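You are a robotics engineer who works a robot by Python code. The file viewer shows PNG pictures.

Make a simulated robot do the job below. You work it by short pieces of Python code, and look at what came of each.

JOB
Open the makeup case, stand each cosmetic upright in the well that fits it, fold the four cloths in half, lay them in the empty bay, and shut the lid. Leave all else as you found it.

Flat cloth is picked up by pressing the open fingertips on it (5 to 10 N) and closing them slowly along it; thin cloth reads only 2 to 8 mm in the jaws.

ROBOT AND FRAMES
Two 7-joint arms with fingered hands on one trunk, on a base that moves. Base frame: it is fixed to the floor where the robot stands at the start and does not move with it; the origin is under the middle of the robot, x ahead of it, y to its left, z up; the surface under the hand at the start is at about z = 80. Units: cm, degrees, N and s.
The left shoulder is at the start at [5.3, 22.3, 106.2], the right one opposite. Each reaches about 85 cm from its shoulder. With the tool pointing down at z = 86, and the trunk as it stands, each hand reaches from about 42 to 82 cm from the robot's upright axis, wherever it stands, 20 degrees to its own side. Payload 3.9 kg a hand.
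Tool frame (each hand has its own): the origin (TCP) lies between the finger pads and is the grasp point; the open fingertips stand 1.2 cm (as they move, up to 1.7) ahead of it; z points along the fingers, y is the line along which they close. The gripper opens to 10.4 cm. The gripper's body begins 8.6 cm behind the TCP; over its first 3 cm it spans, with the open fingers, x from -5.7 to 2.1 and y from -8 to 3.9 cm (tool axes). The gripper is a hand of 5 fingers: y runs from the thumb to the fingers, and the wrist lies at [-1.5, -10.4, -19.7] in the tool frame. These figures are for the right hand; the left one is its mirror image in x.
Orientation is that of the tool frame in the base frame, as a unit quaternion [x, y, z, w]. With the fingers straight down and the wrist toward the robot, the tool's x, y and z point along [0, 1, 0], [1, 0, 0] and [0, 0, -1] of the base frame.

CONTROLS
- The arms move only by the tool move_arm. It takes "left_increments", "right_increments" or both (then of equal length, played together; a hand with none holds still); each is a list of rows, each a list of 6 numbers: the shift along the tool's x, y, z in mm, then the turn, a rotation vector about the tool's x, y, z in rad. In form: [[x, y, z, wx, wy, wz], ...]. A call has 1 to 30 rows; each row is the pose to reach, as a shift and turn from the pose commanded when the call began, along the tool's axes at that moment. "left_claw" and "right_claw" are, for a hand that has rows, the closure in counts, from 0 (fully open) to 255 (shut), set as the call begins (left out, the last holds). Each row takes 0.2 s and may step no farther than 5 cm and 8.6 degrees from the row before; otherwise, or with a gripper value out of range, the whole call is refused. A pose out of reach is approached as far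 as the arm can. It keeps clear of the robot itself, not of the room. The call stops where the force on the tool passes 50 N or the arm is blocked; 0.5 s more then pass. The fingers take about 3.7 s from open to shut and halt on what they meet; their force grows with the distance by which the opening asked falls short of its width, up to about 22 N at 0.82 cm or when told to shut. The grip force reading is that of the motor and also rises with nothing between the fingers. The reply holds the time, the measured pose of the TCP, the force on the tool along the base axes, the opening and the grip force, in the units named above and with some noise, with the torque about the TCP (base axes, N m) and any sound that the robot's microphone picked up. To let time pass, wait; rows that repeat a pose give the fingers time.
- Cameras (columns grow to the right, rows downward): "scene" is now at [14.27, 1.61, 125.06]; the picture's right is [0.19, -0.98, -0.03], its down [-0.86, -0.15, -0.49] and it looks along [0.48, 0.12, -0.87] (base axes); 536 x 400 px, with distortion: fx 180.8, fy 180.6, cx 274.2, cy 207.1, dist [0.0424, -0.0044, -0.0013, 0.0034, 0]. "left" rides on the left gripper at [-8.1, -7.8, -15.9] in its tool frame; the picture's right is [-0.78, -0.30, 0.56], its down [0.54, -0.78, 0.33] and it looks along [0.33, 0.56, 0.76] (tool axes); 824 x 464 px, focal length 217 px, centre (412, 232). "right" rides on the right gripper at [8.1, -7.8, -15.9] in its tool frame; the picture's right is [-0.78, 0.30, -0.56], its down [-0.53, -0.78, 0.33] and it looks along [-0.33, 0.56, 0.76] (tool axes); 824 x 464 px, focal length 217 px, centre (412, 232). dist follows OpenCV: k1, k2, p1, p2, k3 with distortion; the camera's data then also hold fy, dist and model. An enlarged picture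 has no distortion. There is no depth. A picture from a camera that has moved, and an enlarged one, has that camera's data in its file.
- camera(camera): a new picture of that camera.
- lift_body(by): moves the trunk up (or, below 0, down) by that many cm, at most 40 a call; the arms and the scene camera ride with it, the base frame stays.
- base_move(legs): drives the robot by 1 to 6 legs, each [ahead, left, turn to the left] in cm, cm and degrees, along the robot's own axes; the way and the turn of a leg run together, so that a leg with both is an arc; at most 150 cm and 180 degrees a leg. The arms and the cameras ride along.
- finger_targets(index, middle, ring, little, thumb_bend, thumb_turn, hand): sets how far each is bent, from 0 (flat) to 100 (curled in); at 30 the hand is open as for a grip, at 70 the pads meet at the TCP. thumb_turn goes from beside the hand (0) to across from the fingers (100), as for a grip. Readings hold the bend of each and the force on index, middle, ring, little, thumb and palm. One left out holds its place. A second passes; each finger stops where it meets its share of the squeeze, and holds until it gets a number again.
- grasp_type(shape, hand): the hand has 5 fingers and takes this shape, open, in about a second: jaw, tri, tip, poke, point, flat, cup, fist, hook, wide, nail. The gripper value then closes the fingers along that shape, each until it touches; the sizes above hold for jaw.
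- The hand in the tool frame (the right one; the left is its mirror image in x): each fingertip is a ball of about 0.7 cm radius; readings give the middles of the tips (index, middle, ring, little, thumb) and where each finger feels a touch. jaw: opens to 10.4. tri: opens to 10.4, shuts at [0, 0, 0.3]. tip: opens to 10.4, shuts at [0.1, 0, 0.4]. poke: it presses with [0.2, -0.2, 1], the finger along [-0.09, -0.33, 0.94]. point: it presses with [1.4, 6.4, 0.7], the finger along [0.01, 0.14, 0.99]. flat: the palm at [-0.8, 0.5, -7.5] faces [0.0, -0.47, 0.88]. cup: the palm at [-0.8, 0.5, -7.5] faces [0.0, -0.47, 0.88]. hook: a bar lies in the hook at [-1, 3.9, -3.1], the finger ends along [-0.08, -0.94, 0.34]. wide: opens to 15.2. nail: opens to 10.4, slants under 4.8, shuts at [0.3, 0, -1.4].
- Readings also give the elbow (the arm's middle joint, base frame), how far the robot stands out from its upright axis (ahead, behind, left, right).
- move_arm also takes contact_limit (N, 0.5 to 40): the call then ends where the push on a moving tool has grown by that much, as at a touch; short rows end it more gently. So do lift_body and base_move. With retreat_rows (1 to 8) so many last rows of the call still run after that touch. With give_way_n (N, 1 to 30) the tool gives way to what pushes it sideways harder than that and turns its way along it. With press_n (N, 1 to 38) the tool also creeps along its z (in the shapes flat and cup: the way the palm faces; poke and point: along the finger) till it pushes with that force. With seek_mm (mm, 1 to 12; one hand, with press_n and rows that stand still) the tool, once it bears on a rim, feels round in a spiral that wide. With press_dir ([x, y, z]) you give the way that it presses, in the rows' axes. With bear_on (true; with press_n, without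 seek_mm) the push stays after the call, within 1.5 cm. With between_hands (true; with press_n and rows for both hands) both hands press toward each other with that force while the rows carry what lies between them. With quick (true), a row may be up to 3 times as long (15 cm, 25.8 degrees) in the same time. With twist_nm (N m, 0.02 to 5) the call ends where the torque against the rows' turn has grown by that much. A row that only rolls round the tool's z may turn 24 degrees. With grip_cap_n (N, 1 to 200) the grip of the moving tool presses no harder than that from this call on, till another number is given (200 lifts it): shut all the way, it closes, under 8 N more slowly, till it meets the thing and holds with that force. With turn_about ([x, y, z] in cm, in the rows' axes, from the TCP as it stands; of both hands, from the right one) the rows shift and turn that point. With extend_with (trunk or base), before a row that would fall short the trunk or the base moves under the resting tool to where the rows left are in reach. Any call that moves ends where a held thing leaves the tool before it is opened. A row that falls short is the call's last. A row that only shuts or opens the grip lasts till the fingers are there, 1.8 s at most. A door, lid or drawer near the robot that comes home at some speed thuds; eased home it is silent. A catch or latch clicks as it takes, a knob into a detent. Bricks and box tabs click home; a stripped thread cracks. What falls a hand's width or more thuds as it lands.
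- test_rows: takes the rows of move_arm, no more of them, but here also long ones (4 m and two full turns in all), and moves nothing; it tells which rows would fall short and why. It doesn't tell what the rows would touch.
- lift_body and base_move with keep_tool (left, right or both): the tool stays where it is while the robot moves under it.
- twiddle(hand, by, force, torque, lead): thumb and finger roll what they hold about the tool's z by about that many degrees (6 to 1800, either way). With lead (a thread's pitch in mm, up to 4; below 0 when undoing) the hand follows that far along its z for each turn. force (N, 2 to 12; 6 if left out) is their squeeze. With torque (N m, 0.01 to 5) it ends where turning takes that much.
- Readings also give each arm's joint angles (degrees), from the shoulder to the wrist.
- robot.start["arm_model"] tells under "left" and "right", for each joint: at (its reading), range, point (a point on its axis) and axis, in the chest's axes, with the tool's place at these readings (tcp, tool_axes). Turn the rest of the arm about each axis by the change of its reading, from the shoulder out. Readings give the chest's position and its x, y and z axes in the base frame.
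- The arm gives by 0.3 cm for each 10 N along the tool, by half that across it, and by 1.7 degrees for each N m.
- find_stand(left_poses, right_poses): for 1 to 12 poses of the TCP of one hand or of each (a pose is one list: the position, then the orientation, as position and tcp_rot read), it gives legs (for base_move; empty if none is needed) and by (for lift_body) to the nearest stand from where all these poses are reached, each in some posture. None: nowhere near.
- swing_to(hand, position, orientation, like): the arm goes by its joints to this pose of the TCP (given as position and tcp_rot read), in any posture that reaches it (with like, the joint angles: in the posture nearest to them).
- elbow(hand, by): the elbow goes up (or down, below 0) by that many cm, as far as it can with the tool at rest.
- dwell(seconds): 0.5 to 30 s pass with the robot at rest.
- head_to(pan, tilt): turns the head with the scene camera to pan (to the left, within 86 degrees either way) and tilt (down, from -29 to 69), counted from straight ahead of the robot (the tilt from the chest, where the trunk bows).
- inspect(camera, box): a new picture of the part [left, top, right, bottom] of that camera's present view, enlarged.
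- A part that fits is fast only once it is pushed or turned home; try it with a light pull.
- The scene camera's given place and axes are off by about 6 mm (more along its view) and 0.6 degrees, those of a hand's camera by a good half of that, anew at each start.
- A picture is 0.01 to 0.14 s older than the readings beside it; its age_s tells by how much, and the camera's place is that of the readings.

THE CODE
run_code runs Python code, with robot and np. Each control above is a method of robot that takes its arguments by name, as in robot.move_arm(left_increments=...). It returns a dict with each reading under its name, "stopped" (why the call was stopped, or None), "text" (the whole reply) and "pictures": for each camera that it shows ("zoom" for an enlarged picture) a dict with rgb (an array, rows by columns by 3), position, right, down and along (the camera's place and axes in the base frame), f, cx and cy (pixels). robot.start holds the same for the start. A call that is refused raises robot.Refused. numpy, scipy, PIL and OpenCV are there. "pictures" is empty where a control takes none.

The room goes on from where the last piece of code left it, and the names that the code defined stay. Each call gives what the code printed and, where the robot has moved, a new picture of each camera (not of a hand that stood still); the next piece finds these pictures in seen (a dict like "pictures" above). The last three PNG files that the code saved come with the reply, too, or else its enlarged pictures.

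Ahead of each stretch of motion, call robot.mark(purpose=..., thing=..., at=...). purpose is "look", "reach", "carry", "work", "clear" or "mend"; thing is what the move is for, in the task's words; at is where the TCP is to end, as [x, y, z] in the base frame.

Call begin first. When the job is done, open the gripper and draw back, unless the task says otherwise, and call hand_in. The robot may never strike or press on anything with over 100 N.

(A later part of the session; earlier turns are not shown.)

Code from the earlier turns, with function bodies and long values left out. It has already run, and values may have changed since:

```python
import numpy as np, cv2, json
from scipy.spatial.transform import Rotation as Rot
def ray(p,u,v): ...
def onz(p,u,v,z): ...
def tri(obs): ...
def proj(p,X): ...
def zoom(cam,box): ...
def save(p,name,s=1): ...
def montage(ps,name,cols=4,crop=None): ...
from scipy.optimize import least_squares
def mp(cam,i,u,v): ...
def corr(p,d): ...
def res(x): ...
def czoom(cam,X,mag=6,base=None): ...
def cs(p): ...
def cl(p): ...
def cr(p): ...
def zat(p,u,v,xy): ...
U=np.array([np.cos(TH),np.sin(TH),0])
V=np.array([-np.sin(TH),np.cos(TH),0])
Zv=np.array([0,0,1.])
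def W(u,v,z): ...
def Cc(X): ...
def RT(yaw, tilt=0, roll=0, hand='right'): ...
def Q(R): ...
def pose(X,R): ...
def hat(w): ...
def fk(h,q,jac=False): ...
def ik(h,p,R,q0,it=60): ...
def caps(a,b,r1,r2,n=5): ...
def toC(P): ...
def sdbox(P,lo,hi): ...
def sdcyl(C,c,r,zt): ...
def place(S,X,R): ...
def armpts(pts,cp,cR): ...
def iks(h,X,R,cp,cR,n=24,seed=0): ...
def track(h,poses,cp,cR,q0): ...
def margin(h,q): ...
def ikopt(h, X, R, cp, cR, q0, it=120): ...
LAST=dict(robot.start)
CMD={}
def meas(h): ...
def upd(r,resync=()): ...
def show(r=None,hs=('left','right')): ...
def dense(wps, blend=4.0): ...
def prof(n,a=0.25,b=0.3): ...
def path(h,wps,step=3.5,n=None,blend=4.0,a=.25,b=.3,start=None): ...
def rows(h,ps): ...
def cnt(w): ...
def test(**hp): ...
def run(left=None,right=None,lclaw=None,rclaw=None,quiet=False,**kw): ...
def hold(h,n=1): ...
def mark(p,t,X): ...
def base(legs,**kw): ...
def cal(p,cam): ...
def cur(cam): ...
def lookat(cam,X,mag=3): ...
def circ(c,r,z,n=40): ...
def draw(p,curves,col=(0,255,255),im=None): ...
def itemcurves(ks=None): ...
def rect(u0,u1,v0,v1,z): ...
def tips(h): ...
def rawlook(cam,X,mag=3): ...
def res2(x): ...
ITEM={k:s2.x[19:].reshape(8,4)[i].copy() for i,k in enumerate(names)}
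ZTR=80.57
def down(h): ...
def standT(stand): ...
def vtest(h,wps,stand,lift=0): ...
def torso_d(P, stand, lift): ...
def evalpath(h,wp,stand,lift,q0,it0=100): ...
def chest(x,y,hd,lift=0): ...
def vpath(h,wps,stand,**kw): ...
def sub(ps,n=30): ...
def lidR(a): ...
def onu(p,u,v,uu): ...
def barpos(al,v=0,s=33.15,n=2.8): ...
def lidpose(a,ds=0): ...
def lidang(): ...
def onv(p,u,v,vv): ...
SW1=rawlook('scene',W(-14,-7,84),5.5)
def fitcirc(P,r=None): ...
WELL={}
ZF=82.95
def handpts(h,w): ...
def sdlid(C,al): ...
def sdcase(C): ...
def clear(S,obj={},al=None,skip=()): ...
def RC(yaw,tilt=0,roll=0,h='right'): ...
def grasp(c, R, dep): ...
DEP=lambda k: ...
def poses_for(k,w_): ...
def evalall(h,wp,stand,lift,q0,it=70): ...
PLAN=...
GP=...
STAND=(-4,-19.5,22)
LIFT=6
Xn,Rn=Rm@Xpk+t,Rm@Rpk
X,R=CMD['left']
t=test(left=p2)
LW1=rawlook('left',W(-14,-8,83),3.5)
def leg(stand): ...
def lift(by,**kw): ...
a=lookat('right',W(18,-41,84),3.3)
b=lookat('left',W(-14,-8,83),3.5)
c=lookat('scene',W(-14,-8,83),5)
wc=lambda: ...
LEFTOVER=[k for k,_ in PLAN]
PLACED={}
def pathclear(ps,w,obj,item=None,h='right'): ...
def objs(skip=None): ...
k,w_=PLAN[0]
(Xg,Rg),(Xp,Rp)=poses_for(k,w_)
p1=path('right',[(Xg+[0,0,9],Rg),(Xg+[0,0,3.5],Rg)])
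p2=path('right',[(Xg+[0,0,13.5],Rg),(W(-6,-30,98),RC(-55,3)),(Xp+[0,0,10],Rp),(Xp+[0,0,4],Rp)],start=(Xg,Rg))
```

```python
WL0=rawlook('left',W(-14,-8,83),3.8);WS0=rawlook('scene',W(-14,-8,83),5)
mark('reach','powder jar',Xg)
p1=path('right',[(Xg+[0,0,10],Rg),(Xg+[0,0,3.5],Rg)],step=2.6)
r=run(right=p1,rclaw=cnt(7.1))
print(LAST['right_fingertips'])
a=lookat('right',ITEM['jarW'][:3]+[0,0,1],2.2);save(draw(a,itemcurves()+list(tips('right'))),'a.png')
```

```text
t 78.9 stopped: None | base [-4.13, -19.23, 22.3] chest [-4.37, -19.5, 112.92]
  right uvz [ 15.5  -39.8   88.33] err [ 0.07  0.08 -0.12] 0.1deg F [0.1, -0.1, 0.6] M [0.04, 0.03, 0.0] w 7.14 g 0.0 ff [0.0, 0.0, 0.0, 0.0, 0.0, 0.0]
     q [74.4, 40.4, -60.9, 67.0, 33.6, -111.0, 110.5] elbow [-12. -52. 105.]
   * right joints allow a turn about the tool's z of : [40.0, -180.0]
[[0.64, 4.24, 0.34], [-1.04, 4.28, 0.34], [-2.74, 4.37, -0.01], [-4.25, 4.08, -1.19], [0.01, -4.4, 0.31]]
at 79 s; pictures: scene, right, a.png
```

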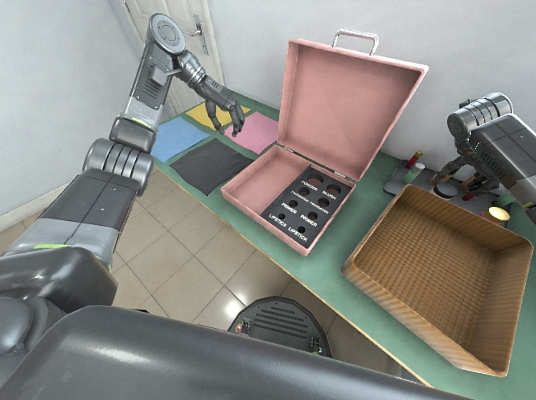

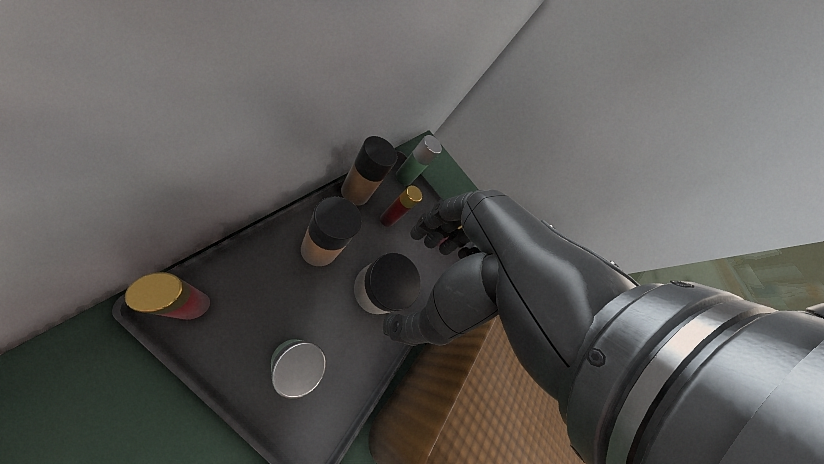

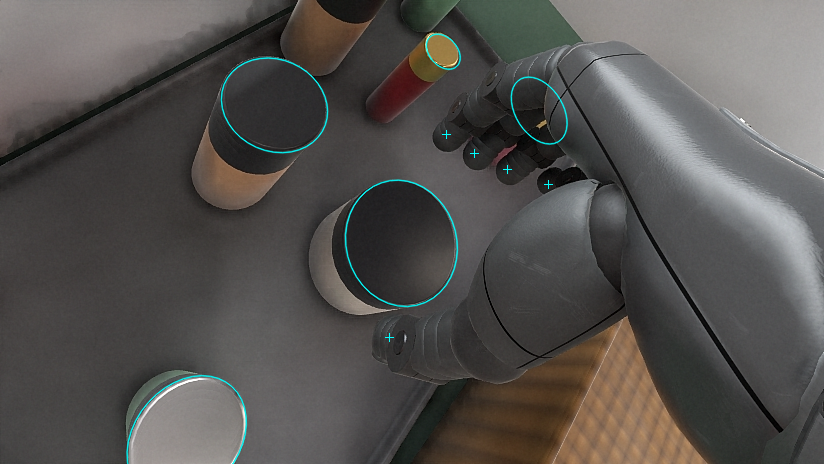

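```python
r=run(right=path('right',[(Xg,Rg)],n=5,a=.2,b=.4),quiet=True)
r=run(right=hold('right',1),rclaw=255,grip_cap_n=9)
print(LAST['right_fingertips'])
a=lookat('right',ITEM['jarW'][:3],3);save(draw(a,itemcurves(['jarW'])+list(tips('right'))),'a.png')
```

```text
t 82.1 stopped: None | base [-4.13, -19.23, 22.3] chest [-4.36, -19.51, 112.92]
  right uvz [ 15.46 -39.82  84.81] err [ 0.03  0.06 -0.14] 0.1deg F [0.5, -0.5, 0.6] M [0.1, 0.1, -0.02] w 4.98 g 8.7 ff [4.8, 3.3, 0.0, 0.0, 8.0, 0.0]
     q [71.0, 39.7, -60.9, 65.6, 32.5, -107.7, 112.0] elbow [-12. -52. 103.]
   * left_mean force : [-0.13, 0.01, 0.32]
   * right_mean force : [0.36, -0.46, 0.58]
   * right_touch : [[0.64, 2.68, 0.49], [-0.9, 2.77, 0.4], None, None, [-0.01, -2.69, 0.35]]
   * right joints allow a turn about the tool's z of : [40.0, -180.0]
[[0.59, 3.22, 0.42], [-1.11, 3.21, 0.42], [-2.69, 2.64, -0.01], [-4.24, 4.29, -1.18], [0.01, -3.29, 0.27]]
at 82 s; pictures: scene, right, a.png
```

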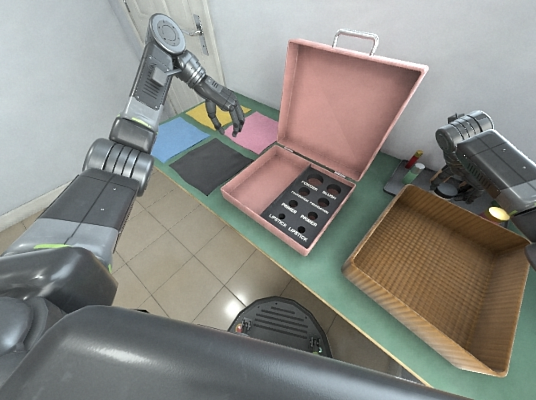

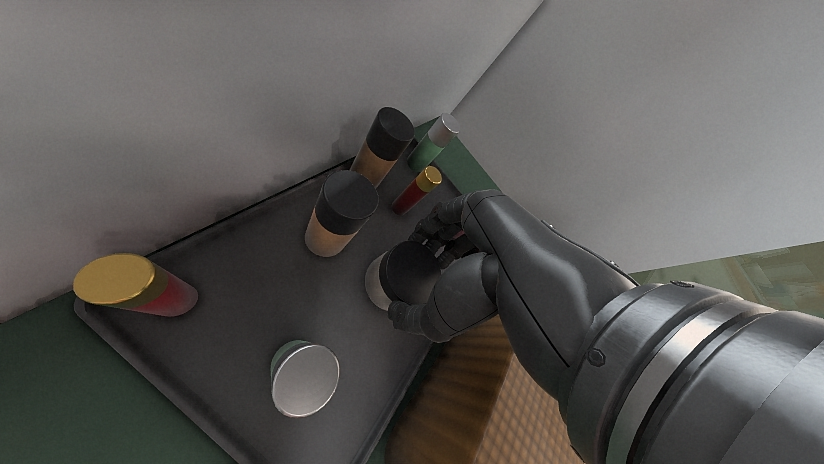

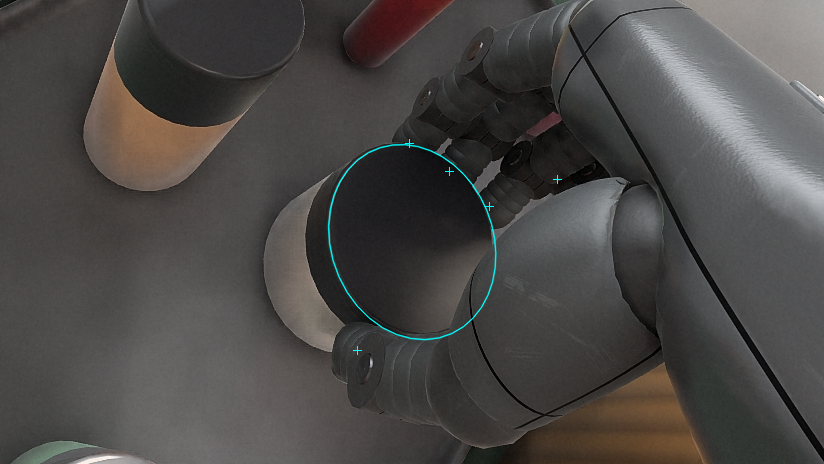

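```python
from scipy.ndimage import map_coordinates,gaussian_filter
def prep(p,sg=1.2):
    im=np.sqrt(p['rgb'].astype(float)+4)
    return np.stack([gaussian_filter(im[...,c],sg) for c in range(3)])
def edgesearch(IM,q,nr,rad,thr=0.12):
    t=np.arange(-rad,rad+.01,.5);P=q[:,None,:]+t[None,:,None]*nr[:,None,:]
    S=np.stack([map_coordinates(IM[c],[P[...,1],P[...,0]],order=1,mode='nearest') for c in range(3)])
    g=np.linalg.norm(np.gradient(S,.5,axis=2),axis=0)/np.sqrt(3)
    gw=g*np.exp(-(t/(rad*1.3))**2)[None]
    i=gw.argmax(1);st_=g[np.arange(len(q)),i]
    ok=(st_>thr)&(i>0)&(i<len(t)-1)&(q[:,0]>3)&(q[:,1]>3)&(q[:,0]<IM.shape[2]-3)&(q[:,1]<IM.shape[1]-3)
    return q+t[i][:,None]*nr,ok,st_
def normals(q):
    d=np.gradient(q,axis=0);n=np.c_[d[:,1],-d[:,0]];return n/(np.linalg.norm(n,axis=1)[:,None]+1e-9)
def edgefit(pics,curvefn,x0,sig,rads=(.35,.2,.12),mask=None,thr=.12):
    # curvefn(x,p,xref) -> list of 3D curves; rads: search reach in cm
    IMs=[prep(p) for p in pics];x=np.array(x0,float);x0=x.copy()
    for rad in rads:
        data=[];xr=x.copy()
        for p,IM in zip(pics,IMs):
            cv=curvefn(x,p,xr);qs=[proj(p,c) for c in cv];nr=np.vstack([normals(q) for q in qs]);q=np.vstack(qs);C=np.vstack(cv)
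            sc=p['f']/np.mean((C-p['position'])@p['along'])
            e,ok,st_=edgesearch(IM,q,nr,max(2.5,rad*sc),thr)
            if mask is not None: ok&=mask(p,C)
            data.append((e,nr,ok,sc))
        def f(x):
            r=[((proj(p,np.vstack(curvefn(x,p,xr)))-e)*nr).sum(1)[ok]/sc/0.03 for p,(e,nr,ok,sc) in zip(pics,data)]
            return np.r_[np.concatenate(r),3*(x-x0)/sig]
        s_=least_squares(f,x,loss='cauchy');x=s_.x
    return x,data,float(np.median(np.abs(s_.fun))*0.03)
WP={'S1':cs(SW1),'L1':cl(LW1),'S0':cs(WS0),'L0':cl(WL0)}
for k_,v in WELL.items():
    s_=k_+' '
    for n_,p in WP.items():
        x,d_,e=edgefit([p],lambda x,p,xr:[circ(x,x[2],ZF,60)],[v[0],v[1],v[3]],np.array([1,1,.3]),thr=.08)
        s_+=' | %s %s d%.2f'%(n_,Cc(np.r_[x[:2],0])[:2],2*x[2])
    x,d_,e=edgefit([WP['S0'],WP['L0']],lambda x,p,xr:[circ(x,x[3],x[2],60)],v,np.array([1,1,1,.3]),thr=.08)
    print(s_,'| both',Cc(x[:3]),round(2*x[3],2))
```

```text
powder  | S1 [-4.08 -4.69] d5.84 | L1 [-3.97 -4.58] d5.87 | S0 [-3.81 -4.6 ] d5.87 | L0 [-3.93 -4.71] d5.89 | both [-3.96 -4.64 83.04] 5.88
blush  | S1 [ -4.06 -12.11] d4.87 | L1 [ -3.94 -12.05] d4.87 | S0 [ -3.78 -12.05] d4.89 | L0 [ -3.9 -12.2] d4.88 | both [ -3.94 -12.07  83.07] 4.88
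fndL  | S1 [-11.08  -4.69] d3.86 | L1 [-11.02  -4.62] d3.87 | S0 [-10.83  -4.6 ] d3.88 | L0 [-10.99  -4.74] d3.89 | both [-11.02  -4.63  83.08] 3.88
fndR  | S1 [-11.06 -12.13] d3.87 | L1 [-11.   -12.08] d3.87 | S0 [-10.81 -12.06] d3.89 | L0 [-10.96 -12.23] d3.89 | both [-11.   -12.08  83.1 ] 3.88
priL  | S1 [-17.59  -4.69] d3.07 | L1 [-17.58  -4.64] d3.08 | S0 [-17.36  -4.59] d3.10 | L0 [-17.56  -4.78] d3.10 | both [-17.6   -4.63  83.11] 3.08
priR  | S1 [-17.58 -12.14] d3.10 | L1 [-17.56 -12.11] d3.07 | S0 [-17.35 -12.06] d3.10 | L0 [-17.55 -12.26] d3.10 | both [-17.57 -12.08  83.1 ] 3.09
lipL  | S1 [-23.81  -4.7 ] d2.28 | L1 [-23.83  -4.67] d2.28 | S0 [-23.61  -4.6 ] d2.28 | L0 [-23.84  -4.8 ] d2.29 | both [-23.85  -4.63  83.14] 2.29
lipR  | S1 [-23.81 -12.14] d2.27 | L1 [-23.81 -12.13] d2.26 | S0 [-23.6  -12.07] d2.30 | L0 [-23.82 -12.28] d2.30 | both [-23.83 -12.08  83.12] 2.29
at 82 s; pictures: none, as the robot has not moved
```

```python
ZF=83.05
for k_,(u_,v_,d_) in {'powder':(-3.96,-4.65,5.88),'blush':(-3.94,-12.1,4.88),'fndL':(-11.0,-4.65,3.88),'fndR':(-11.0,-12.1,3.88),'priL':(-17.57,-4.66,3.09),'priR':(-17.56,-12.11,3.09),'lipL':(-23.83,-4.67,2.29),'lipR':(-23.82,-12.12,2.29)}.items():
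    WELL[k_]=np.r_[W(u_,v_,ZF),d_/2]
HELD={}
def sethold(k):
    X,R=meas('right');it=ITEM[k];HELD.clear()
    HELD.update(k=k,b=R.T@(np.r_[it[:2],ZTR]-X),ax=R.T@Zv,r=it[3],h=it[2]-ZTR)
def heldworld(XR=None):
    X,R=XR or meas('right');return X+R@HELD['b'],R@HELD['ax']
def heldpts():
    r=HELD['r'];return caps(HELD['b']+HELD['ax']*r*.8,HELD['b']+HELD['ax']*(HELD['h']-r*.8),r*1.1,r*1.1,5)
def placepose(w_,Rp,zb,upright=True):
    R=Rp
    if upright:
        ax=R@HELD['ax'];v_=np.cross(ax,Zv);R=Rot.from_rotvec(v_).as_matrix()@R
    return np.r_[WELL[w_][:2],zb]-R@HELD['b'],R
def cylcurves(b,ax,r,h,p,ref=None,lo=.03,hi=.62,top=False):
    ax=ax/np.linalg.norm(ax);d=p['position']-(b+ax*h*.3);d-=ax*(d@ax);D=np.linalg.norm(d);e1=d/D;e2=np.cross(ax,e1);cv=[]
    dr=p['position']-ref[0] if ref is not None else d*1;ar=ref[1] if ref is not None else ax;dr=dr-ar*(dr@ar);Dr=np.linalg.norm(dr)
    if Dr>r*1.3:
        a_=np.arccos(min(r/D,.99));ar_=np.arccos(r/Dr)
        for sg in (1,-1): cv.append(np.array([b+ax*t+r*(np.cos(a_)*e1+sg*np.sin(a_)*e2) for t in np.linspace(lo*h+.15,hi*h,16)]))
        cv.append(np.array([b+ax*.07+(r-.03)*(np.cos(t)*e1+np.sin(t)*e2) for t in np.linspace(-ar_*.9,ar_*.9,24)]))
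    if top: cv.append(np.array([b+ax*(h-.07)+(r-.03)*(np.cos(t)*e1+np.sin(t)*e2) for t in np.linspace(np.pi*.55,np.pi*1.45,20)]))
    return cv
def views(w_,mags={'right':3,'left':6,'scene':6}):
    b,ax=heldworld();c=(b+ax*2+WELL[w_][:3])/2
    return {cam:lookat(cam,c,m) for cam,m in mags.items()}
def showviews(vs,w_,name='a.png'):
    b,ax=heldworld();ims=[]
    for cam,p in vs.items():
        im=draw(p,cylcurves(b,ax,HELD['r'],HELD['h'],p,hi=.95,top=True),(0,255,0));im=draw(p,[circ(WELL[w_],WELL[w_][3],ZF)],im=im)
        c=proj(p,b+ax*1.5)[0];H_,W_=im.shape[:2];x0=int(np.clip(c[0]-190,0,W_-380));y0=int(np.clip(c[1]-190,0,H_-380))
        ims.append(cv2.resize(im[y0:y0+380,x0:x0+380],None,fx=1.4,fy=1.4,interpolation=cv2.INTER_CUBIC))
    montage(ims,name,3)
sethold('jarW');w_='powder';Rp=RC(-55,3)
Xp,Rp=placepose(w_,Rp,ZF+0.9);X,R=CMD['right']
p2=path('right',[(X+[0,0,13.5],R),(W(-7,-30,98),RC(-55,3)),(Xp+[0,0,8]-1.0*U,Rp),(Xp+[0,0,3],Rp),(Xp,Rp)],step=3.6,blend=5)
print(len(p2),pathclear(p2,5.5,objs('jarW')),test(right=p2))
mark('carry','powder jar',Xp-[0,0,3.3])
r=run(right=p2)
vs=views(w_);showviews(vs,w_)
```

```text
26 ((1.6, 'lid'), 25, 26) every row is in reach
t 88.3 stopped: None | base [-4.13, -19.23, 22.3] chest [-4.42, -19.31, 112.94]
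  right uvz [-3.7  -4.39 88.03] err [ 0.11  0.08 -0.16] 0.4deg F [0.4, -0.4, 0.0] M [0.08, 0.08, -0.01] w 4.9 g 9.0 ff [4.7, 3.6, 0.0, 0.0, 8.3, 0.1]
     q [94.6, -4.4, -101.4, 54.0, 70.9, -107.8, 139.5] elbow [-16. -27. 112.]
   * right_touch : [[0.61, 2.74, 0.43], [-0.83, 2.67, 0.41], None, None, [-0.14, -2.81, 0.36]]
   * right joints allow a turn about the tool's z of : [30.0, -220.0]
at 88 s; pictures: scene, right, a.png
```

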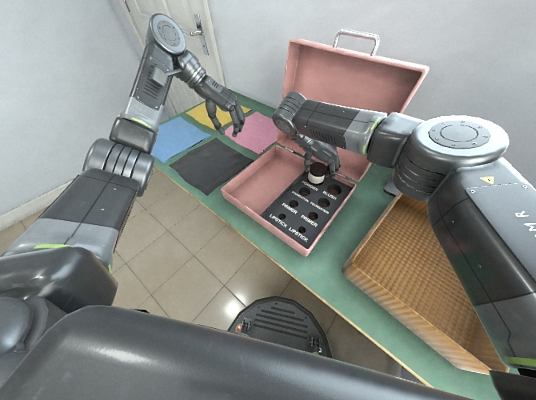

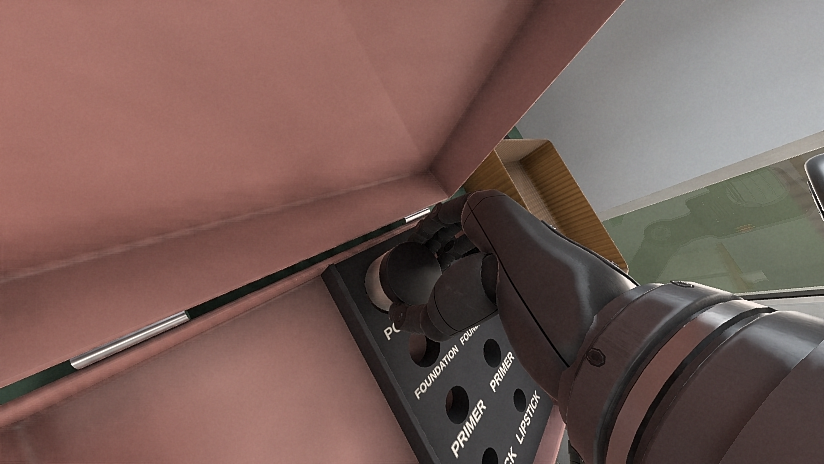

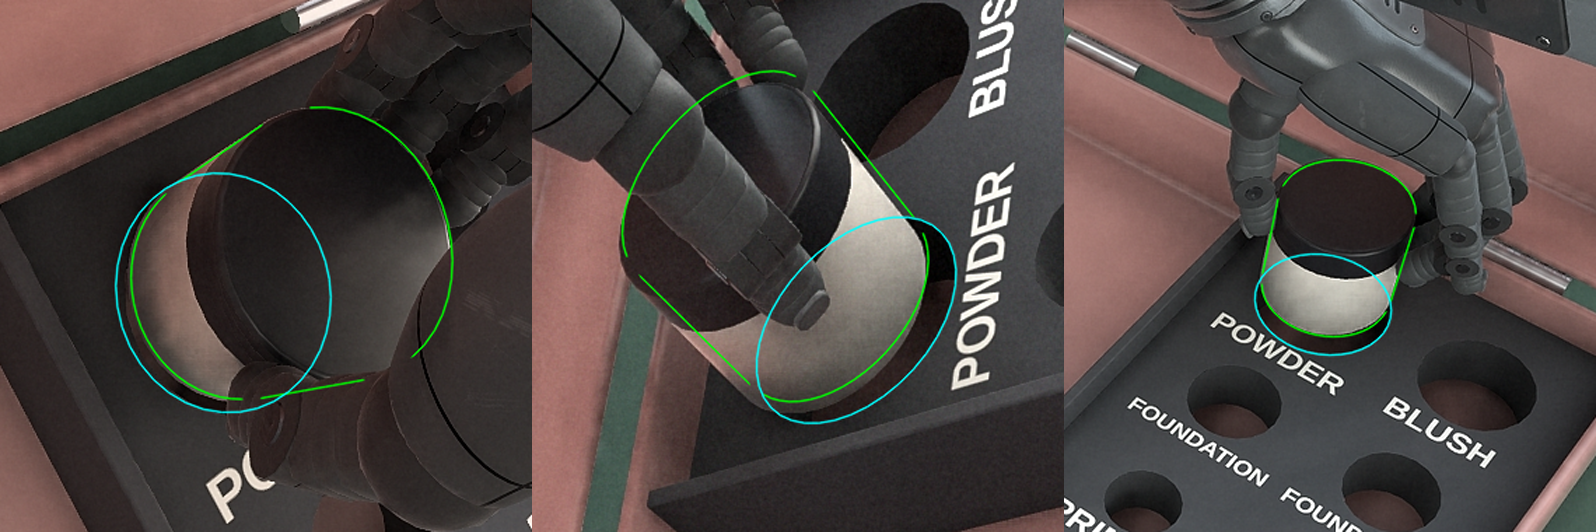

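```python
def occl(p,C,S):
    o=p['position'];d=C-o;L=np.linalg.norm(d,axis=1);d=d/L[:,None];v=S[:,:3]-o
    t=d@v.T;d2=(v**2).sum(1)[None]-t**2
    return ((d2<S[None,:,3]**2)&(t>2)&(t<L[:,None])).any(1)
def handS(h='right',grow=0.12):
    X,R=meas(h);T=np.array(LAST[h+'_fingertips']);w=T[0,1]-T[4,1]-1.4
    S=handpts(h,w)[:-3];S2=[(S[i]+S[i+1])/2 for i in range(len(S)-1) if np.linalg.norm(S[i,:3]-S[i+1,:3])<3]
    S=np.vstack([S,S2,np.c_[T,np.full(5,.8)]]);S[:,3]+=grow
    return place(S,X,R)
def cylS(b,ax,r,h): return caps(b+ax*r*.5,b+ax*(h-r*.5),r*1.15+.1,r*1.15+.1,8)
def placedS(): return [cylS(np.r_[v[:2],ZF],Zv,v[3],v[2]-ZF) for v in PLACED.values()]
def behind_div(p,C):
    o=Cc(p['position']);c=toC(C);t=(0-o[1])/(c[:,1]-o[1]);z_=o[2]+t*(c[:,2]-o[2]);return (t>0)&(t<1)&(z_<85.3)
def alignview(p,extra=[]):
    S=np.vstack([handS()]+extra+placedS());used=[w for k_,w in PLAN if k_ in PLACED]
    ws=[v for k_,v in WELL.items() if k_ not in used];IM=prep(p);d=np.zeros(2)
    for rad in (.3,.15):
        cv=[circ(v,v[3],ZF,60) for v in ws];qs=[proj(p,c) for c in cv];nr=np.vstack([normals(q) for q in qs]);q=np.vstack(qs);C=np.vstack(cv)
        sc=p['f']/np.mean((C-p['position'])@p['along']);e,ok,_=edgesearch(IM,q+d,nr,max(2.5,rad*sc),.08);ok&=~occl(p,C,S)&~behind_div(p,C)
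        if ok.sum()<12: return p,None
        d=least_squares(lambda d:np.r_[((q+d-e)*nr).sum(1)[ok]/sc/.03,d/sc/.1],d,loss='cauchy').x
    q_=dict(p);q_['cx']=p['cx']+d[0];q_['cy']=p['cy']+d[1];return q_,(d/sc).round(2)
def fitheld(vs,align=True,sig=(.3,.3,.25,.05,.05)):
    b0,ax0=heldworld();r,h=HELD['r'],HELD['h'];out={}
    for cam,p in vs.items():
        if align and cam!='right': out[cam],d=alignview(p,[cylS(b0,ax0,r,h)]);print(cam,d,end=' ')
        else: out[cam]=p
    S=np.vstack([handS()]+placedS())
    def ba(x): 
        ax=ax0+np.r_[x[3:5],0];return b0+x[:3],ax/np.linalg.norm(ax)
    fn=lambda x,p,xr:cylcurves(*ba(x),r,h,p,ref=ba(xr),hi=.85,top=True)
    x,d_,e=edgefit(list(out.values()),fn,np.zeros(5),np.array(sig),rads=(.4,.25,.15,.1),mask=lambda p,C:~occl(p,C,S)&~behind_div(p,C))
    b,ax=ba(x);X,R=meas('right');HELD['b']=R.T@(b-X);HELD['ax']=R.T@ax
    print('\n shift uvz',np.array([x[:3]@U,x[:3]@V,x[2]]).round(2),'lean deg uv',np.degrees([ax@U,ax@V]).round(1),'res %.3f'%e,[int(a_[2].sum()) for a_ in d_])
    return out
vs2=fitheld(vs);showviews(vs2,w_)
print('bottom - well',Cc(heldworld()[0])-Cc(WELL[w_][:3]))
print('right cam vs wells',alignview(lookat('right',W(-12,-8,83),2),[cylS(*heldworld(),HELD['r'],HELD['h'])])[1])
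```

```text
left [ 0.   -0.02] scene [ 0.04 -0.06] 
 shift uvz [ 0.12  0.13 -0.16] lean deg uv [-0.8  1.5] res 0.028 [34, 57, 54]
bottom - well [0.22 0.2  0.58]
right cam vs wells [0.22 0.01]
at 88 s; pictures: a.png
```

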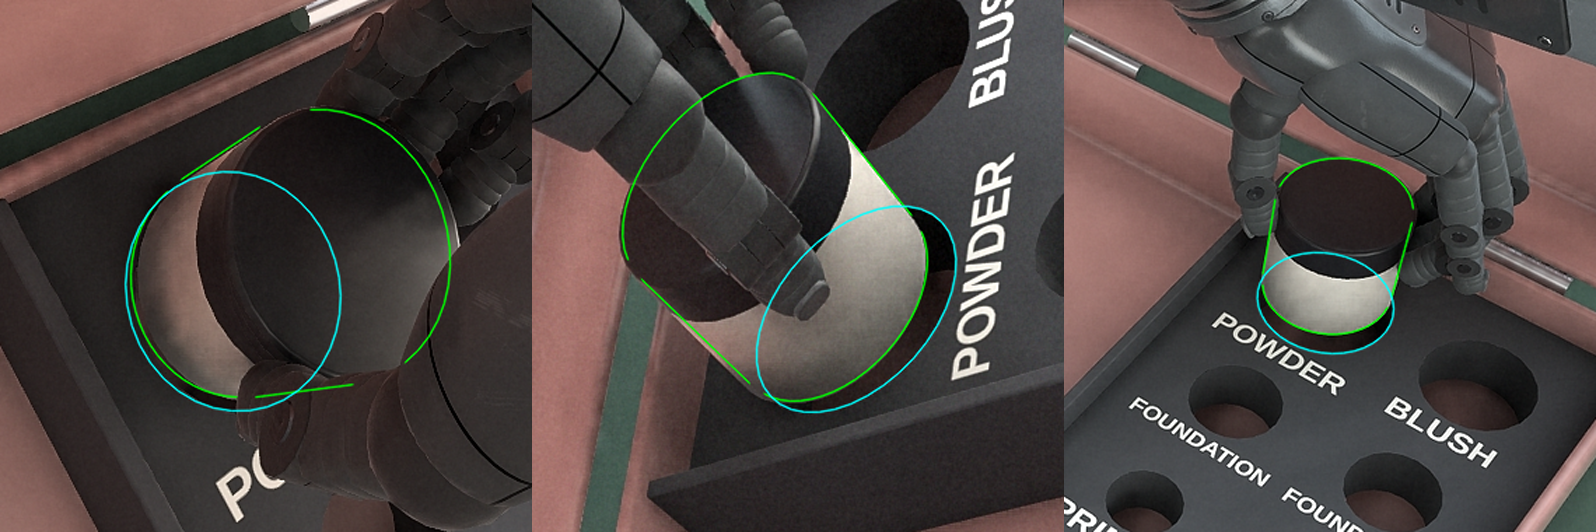

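```python
def measure(w_,show_=True):
    vs=views(w_);b0,ax0=heldworld();ex=[cylS(b0,ax0,HELD['r'],HELD['h'])]
    wide=lookat('right',W(-13,-8,83),1.7);wa,d=alignview(wide,ex);print('right',d,end=' ')
    if d is not None:
        p=dict(vs['right']);p['cx']+=(wa['cx']-wide['cx'])*p['f']/wide['f'];p['cy']+=(wa['cy']-wide['cy'])*p['f']/wide['f'];vs['right']=p
    vs=fitheld(vs)
    if show_: showviews(vs,w_)
    print(' bottom - well',Cc(heldworld()[0])-Cc(WELL[w_][:3]));return vs
def aim(w_,zb,frac=1.0):
    # commanded pose that puts the held thing upright with its bottom at zb over the well
    X,R=meas('right');Xc,Rc=CMD['right'];ax=R@HELD['ax'];dR=Rot.from_rotvec(frac*np.cross(ax,Zv)).as_matrix()
    Xt=np.r_[WELL[w_][:2],zb]-dR@R@HELD['b'];return Xc+(Xt-X),dR@Rc
vs=measure(w_)
def insert(w_,zend,lim=3,frac=1.0):
    zb=heldworld()[0][2]
    a_=aim(w_,min(zb,ZF+0.45),frac);b_=aim(w_,zend,frac)
    n=int(np.ceil((ZF+0.45-zend)/0.4))
    ps=path('right',[a_],n=2,a=0,b=0)+path('right',[b_],n=n,a=0,b=0,start=a_)
    r=run(right=ps,contact_limit=lim);print(' bottom z',heldworld()[0][2].round(2),'tips z',tips('right')[:,2].round(2));return r
r=insert(w_,80.35,frac=.6)
vs=views(w_);showviews(vs,w_,'b.png')
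```

```text
right [ 0.22 -0.  ] left [ 0.   -0.03] scene [ 0.04 -0.06] 
 shift uvz [ 0.02  0.07 -0.03] lean deg uv [-0.3 -0.5] res 0.018 [51, 65, 55]
 bottom - well [0.24 0.27 0.55]
t 91.1 stopped: stopped in row 10 (right hand): the force on the tool changed by as much as was asked; the commanded pose now lies on the row's line, as far along as the tool got | base [-4.13, -19.23, 22.3] chest [-4.42, -19.3, 112.95]
  right uvz [-3.89 -4.63 85.04] err [0. 0. 0.] 0.0deg F [0.1, -0.1, 0.7] M [0.09, 0.09, -0.01] w 4.86 g 9.7 ff [5.3, 2.6, 0.2, 0.0, 8.1, 0.0]
     q [90.1, -4.1, -99.1, 53.9, 65.9, -107.4, 140.1] elbow [-16. -27. 110.]
   * right_touch : [[0.59, 2.71, 0.39], [-0.9, 2.63, 0.51], None, None, [-0.02, -2.84, 0.28]]
   * right joints allow a turn about the tool's z of : [30.0, -130.0]
   * stopped in row 10 (right hand) : the force on the tool changed by as much as was asked; the commanded pose now lies on the row's line, as far along as the tool got
 bottom z 80.61 tips z [84.66 84.52 84.91 86.   84.72]
at 91 s; pictures: scene, right, a.png, b.png
```

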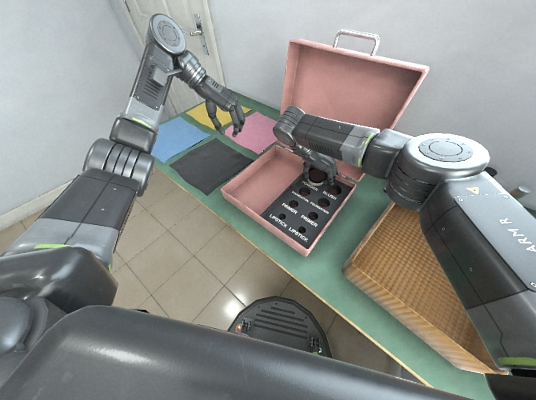

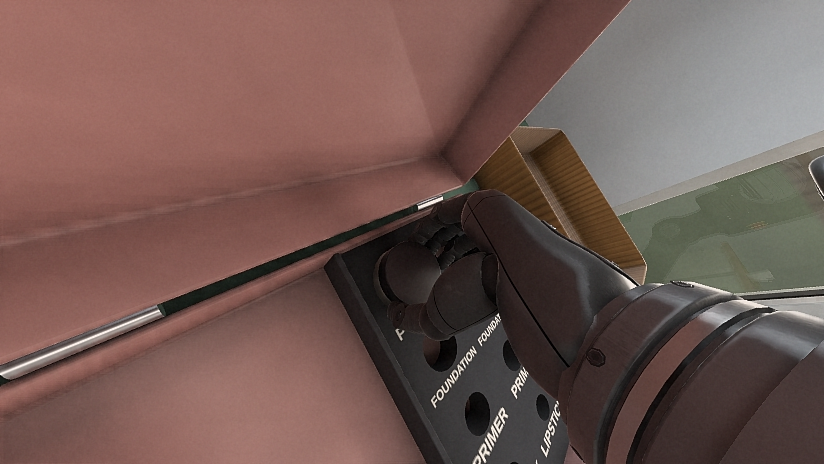

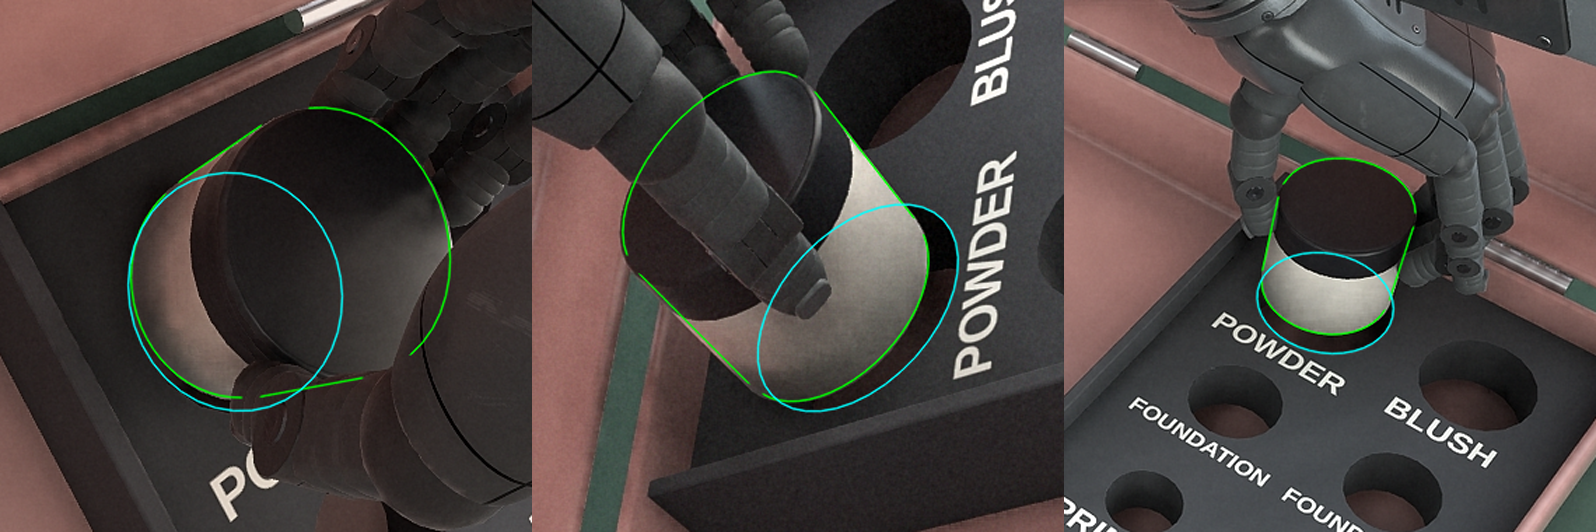

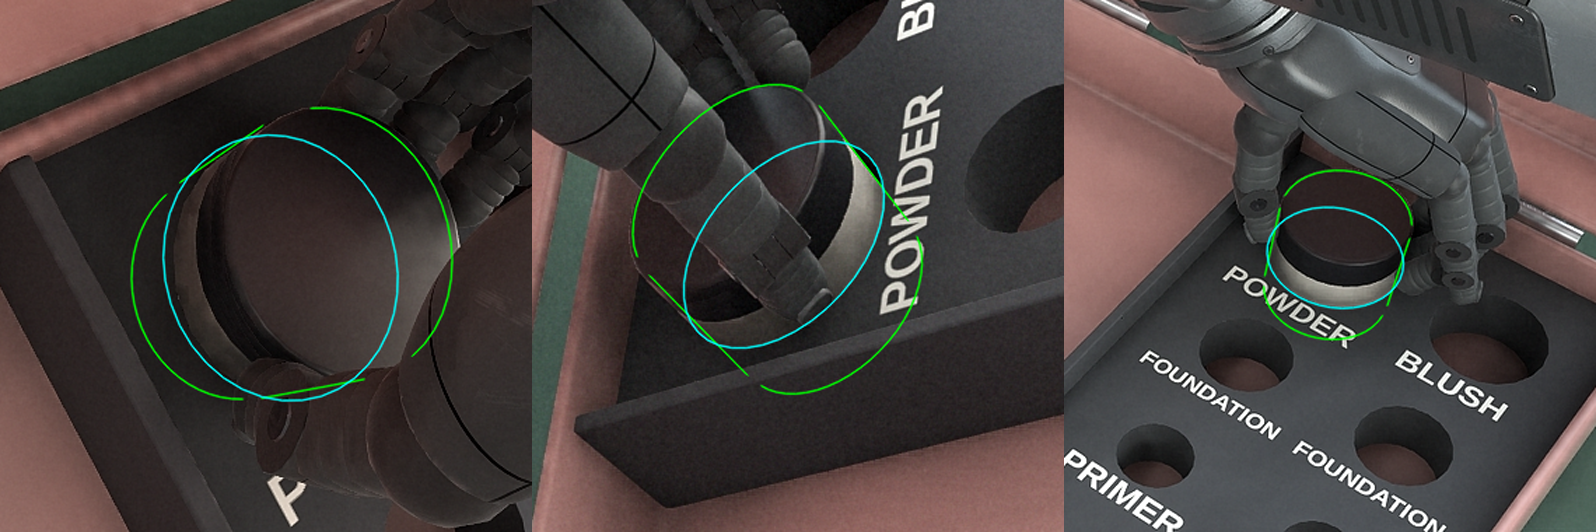

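```python
NAME={'jarW':'powder jar','jarP':'blush jar','lipA':'lipstick','lipB':'lipstick','grnA':'primer bottle','grnB':'primer bottle','fndA':'foundation bottle','fndB':'foundation bottle'}
def release(w_,extra=0.4):
    k=HELD['k'];X,R=CMD['right'];mark('clear',NAME[k],X+[0,0,5])
    r=run(right=hold('right',1),rclaw=cnt(2*HELD['r']+extra),quiet=True)
    print('open',LAST['right_width'],LAST['right_finger forces'],LAST['right_contact_force'])
    PLACED[k]=np.r_[WELL[w_][:2],80.6+HELD['h'],HELD['r']];LEFTOVER.remove(k)
def armclear(ps,h='right'):
    cp=np.array(LAST['chest position']);cR=np.array(LAST['chest axes']).T;q=np.array(LAST[h+'_joint angles']);o=[]
    for X,R in ps:
        q,e,pts=ikopt(h,X,R,cp,cR,q,16);P=pts@cR.T+cp;o.append(clear(caps(P[5],P[3],4.5,5.5,8)))
    return min(o)
def topick(k,up=4.5,via=None,hov=3.2):
    it=ITEM[k];y0,t,_=GP[k];Rg=RC(y0,t);Xg=grasp(it,Rg,DEP(k));X,R=CMD['right']
    via=via or [(W(-6,-31,96.5),RC((y0+np.degrees(np.arctan2(R[1,1],R[0,1]))+5)/2,t))]
    top=np.r_[Xg[:2],max(93.5,Xg[2]+7)]
    ps=path('right',[(X+[0,0,up+3],R)]+via+[(top,Rg),(Xg+[0,0,hov],Rg)],step=3.9,blend=4,a=.2,b=.25)
    w=2*it[3]+1.4
    print(len(ps),'hand',pathclear(ps[3:],w,objs(k)),'arm',armclear(ps));t_=test(right=ps+[(Xg,Rg)]);print(t_)
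    return ps,Xg,Rg,w,t_.startswith('every')
def refine(k,p,show_=None):
    it=ITEM[k];S=np.vstack([handS()]+[cylS(np.r_[ITEM[j][:2],ZTR],Zv,ITEM[j][3],ITEM[j][2]-ZTR) for j in LEFTOVER if j!=k])
    def fn(x,p,xr):
        b=np.r_[it[:2]+x,ZTR];br=np.r_[it[:2]+xr,ZTR]
        return cylcurves(b,Zv,it[3],it[2]-ZTR,p,ref=(br,Zv),hi=.9,top=True)
    x,d_,e=edgefit([p],fn,np.zeros(2),np.array([.3,.3]),rads=(.3,.18,.1),mask=lambda p,C:~occl(p,C,S))
    print('refine',k,np.array([x@U[:2],x@V[:2]]).round(2),'res %.3f'%e,int(d_[0][2].sum()))
    save(draw(p,fn(x,p,x)+list(tips('right')),(0,255,0)),'a.png');return x
release('powder')
k='jarP';ps,Xg,Rg,w,ok=topick(k)
if ok:
    mark('reach',NAME[k],Xg);r=run(right=ps,rclaw=cnt(w))
    dx=refine(k,lookat('right',ITEM[k][:3],2.6))
    save(lookat('scene',W(-10,-8,83),5),'b.png')
```

```text
open 6.08 [0.1, 0.1, 0.0, 0.0, 0.1, 0.1] [0.3, -0.3, 0.6]
22 hand ((2.5, 'lid'), 0, 19) arm (7.1, 'rwall')
every row is in reach
t 98.1 stopped: None | base [-4.13, -19.23, 22.3] chest [-4.32, -19.55, 112.67]
  right uvz [ 14.34 -52.68  88.19] err [0.05 0.03 0.2 ] 0.3deg F [0.3, -0.1, 0.6] M [0.03, 0.06, -0.02] w 5.89 g 0.0 ff [0.1, 0.1, 0.0, 0.0, 0.0, 0.1]
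     q [110.9, 62.5, -121.9, 82.4, 63.1, -83.2, 112.5] elbow [-16. -64. 116.]
   * right joints allow a turn about the tool's z of : [70.0, -160.0]
refine jarP [0.   0.04] res 0.020 62
at 98 s; pictures: scene, right, a.png, b.png
```

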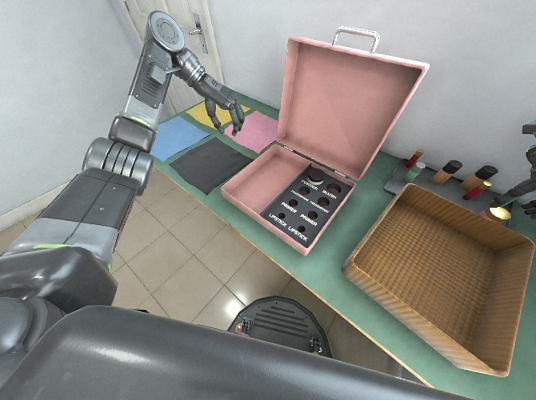

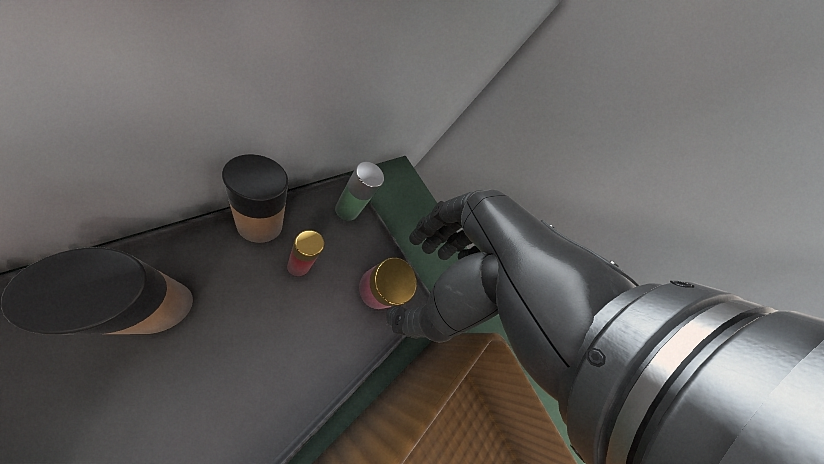

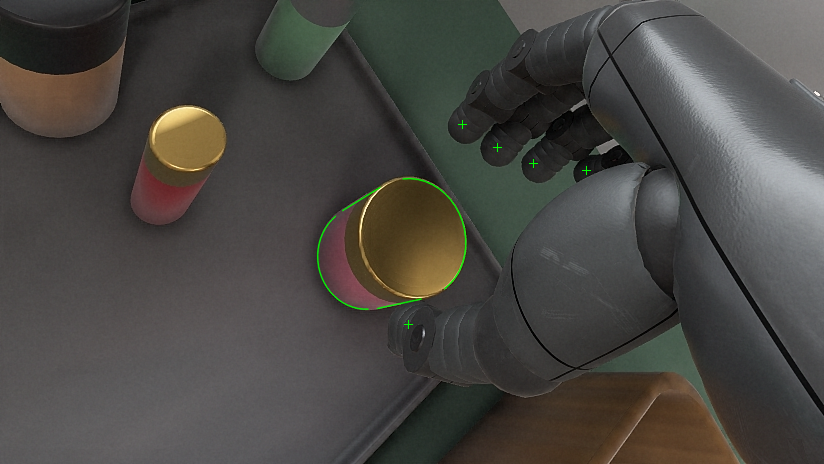

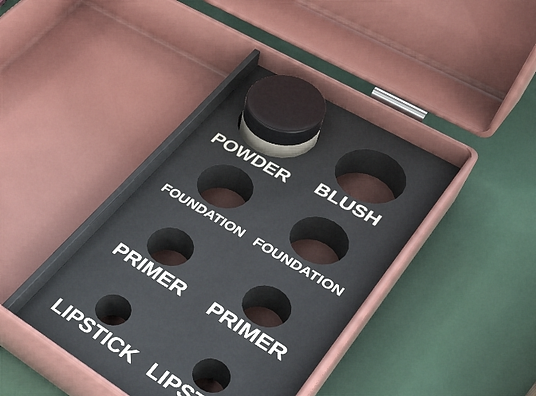

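```python
def take(k,dx,cap=9):
    ITEM[k][:2]+=dx;X,R=meas('right');Xc,Rc=CMD['right'];Xg=grasp(ITEM[k],R,DEP(k))+(Xc-X)
    run(right=path('right',[(Xg,Rc)],n=5,a=.2,b=.4),quiet=True)
    r=run(right=hold('right',1),rclaw=255,grip_cap_n=cap);sethold(k);print(LAST['right_fingertips'])
    ff=LAST['right_finger forces'];return ff[4]>2 and ff[0]+ff[1]>2
def tocarry(w_,yaw,via=None,zc=91.0,approach=6.5):
    X,R=CMD['right'];y0=np.degrees(np.arctan2(R[1,1],R[0,1]))+5;rz=lambda d:Rot.from_euler('z',d,degrees=True).as_matrix()
    Xp,Rp=placepose(w_,rz(yaw-y0)@R,ZF+0.9);up=zc-heldworld()[0][2]
    via=via or [(-7,-31,.45)]
    wps=[(X+[0,0,up]-0.7*U,R)]+[(W(u_,v_,X[2]+up+1),rz((yaw-y0)*f_)@R) for u_,v_,f_ in via]+[(Xp+[0,0,approach],Rp),(Xp,Rp)]
    ps=path('right',wps,step=3.7,blend=3.0,a=.22,b=.28)
    ob=objs(HELD['k']);ic=[clear(place(heldpts(),X_,R_),ob,skip=('table','case')) for X_,R_ in ps]
    print(len(ps),'hand',pathclear(ps,2*HELD['r'],ob),'item',min(ic),'arm',armclear(ps));t_=test(right=ps+[(Xp-[0,0,3.4],Rp)]);print(t_)
    return ps,Xp,t_.startswith('every')
if take('jarP',dx):
    w_='blush';ps,Xp,ok=tocarry(w_,-36)
    if ok:
        mark('carry',NAME['jarP'],Xp-[0,0,3.3]);r=run(right=ps);vs=measure(w_)
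```

```text
t 101.1 stopped: None | base [-4.13, -19.23, 22.3] chest [-4.33, -19.55, 112.67]
  right uvz [ 14.26 -52.68  84.82] err [0.02 0.02 0.23] 0.3deg F [0.1, -0.4, 0.5] M [0.05, 0.04, 0.0] w 3.65 g 8.8 ff [4.6, 3.2, 0.0, 0.1, 8.1, 0.1]
     q [106.3, 61.7, -121.9, 81.4, 61.9, -79.9, 115.1] elbow [-15. -63. 115.]
   * left_mean force : [-0.09, 0.02, 0.21]
   * right_mean force : [0.1, -0.13, 0.61]
   * right_touch : [[0.52, 2.13, 0.36], [-0.93, 2.01, 0.43], None, None, [-0.01, -2.32, 0.34]]
   * right joints allow a turn about the tool's z of : [70.0, -80.0]
[[0.54, 2.56, 0.35], [-1.18, 2.5, 0.36], [-2.79, 1.97, 0.0], [-4.31, 2.08, -1.18], [0.0, -2.87, 0.27]]
23 hand ((1.0, 'lid'), 22, 23) item (2.0, 'basket') arm (6.3, 'rwall')
every row is in reach
t 107.0 stopped: None | base [-4.13, -19.23, 22.3] chest [-4.43, -19.38, 113.01]
  right uvz [ -3.87 -11.97  88.25] err [-0.01  0.    0.05] 0.4deg F [0.0, -0.8, -0.1] M [0.11, 0.04, 0.04] w 3.57 g 8.6 ff [4.4, 3.8, 0.0, 0.1, 8.4, 0.1]
     q [106.8, 12.6, -115.7, 87.4, 76.2, -93.5, 138.3] elbow [-12. -36. 119.]
   * right_touch : [[0.37, 2.09, 0.44], [-0.85, 2.01, 0.56], None, None, [0.03, -2.23, 0.32]]
   * right joints allow a turn about the tool's z of : [60.0, -100.0]
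right [0.16 0.13] left [ 0.01 -0.01] scene [ 0.05 -0.08] 
 shift uvz [ 0.16  0.19 -0.38] lean deg uv [ 0.5 -1.6] res 0.023 [47, 45, 56]
 bottom - well [0.14 0.17 0.57]
at 107 s; pictures: scene, right, a.png
```

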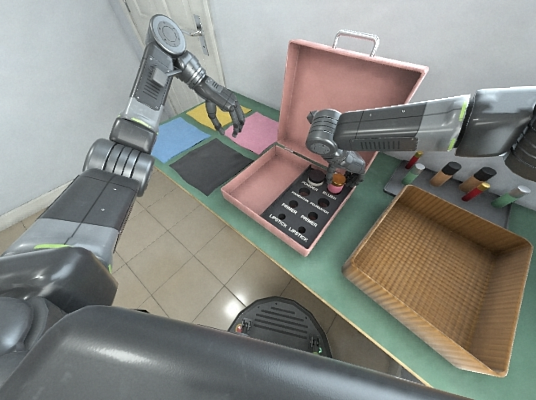

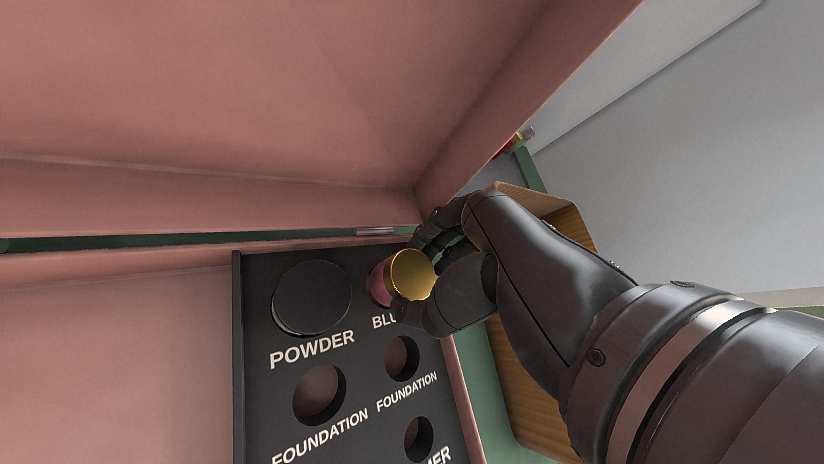

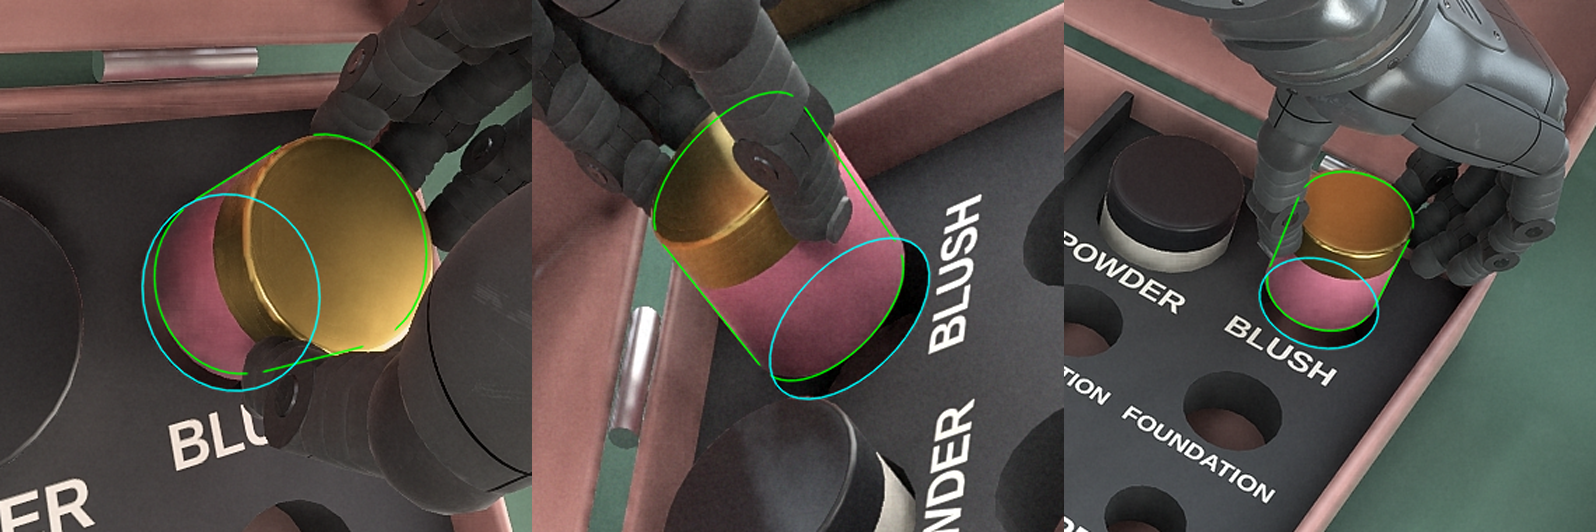

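```python
r=insert(w_,80.35,frac=.7)
vs=views(w_);showviews(vs,w_,'b.png')
```

```text
t 109.9 stopped: None | base [-4.13, -19.23, 22.3] chest [-4.45, -19.37, 113.01]
  right uvz [ -4.  -12.1  85. ] err [ 0.03 -0.05  0.07] 0.3deg F [0.1, -0.6, 2.3] M [0.1, 0.04, 0.03] w 3.57 g 9.1 ff [4.8, 4.1, 0.0, 0.0, 8.6, 0.1]
     q [103.2, 11.3, -117.3, 86.2, 73.4, -92.6, 140.2] elbow [-12. -35. 117.]
   * right_touch : [[0.35, 2.09, 0.44], [-0.9, 2.02, 0.48], None, None, [0.06, -2.29, 0.25]]
   * right joints allow a turn about the tool's z of : [60.0, -100.0]
 bottom z 80.37 tips z [84.73 84.59 84.95 86.07 84.66]
at 110 s; pictures: scene, right, b.png
```

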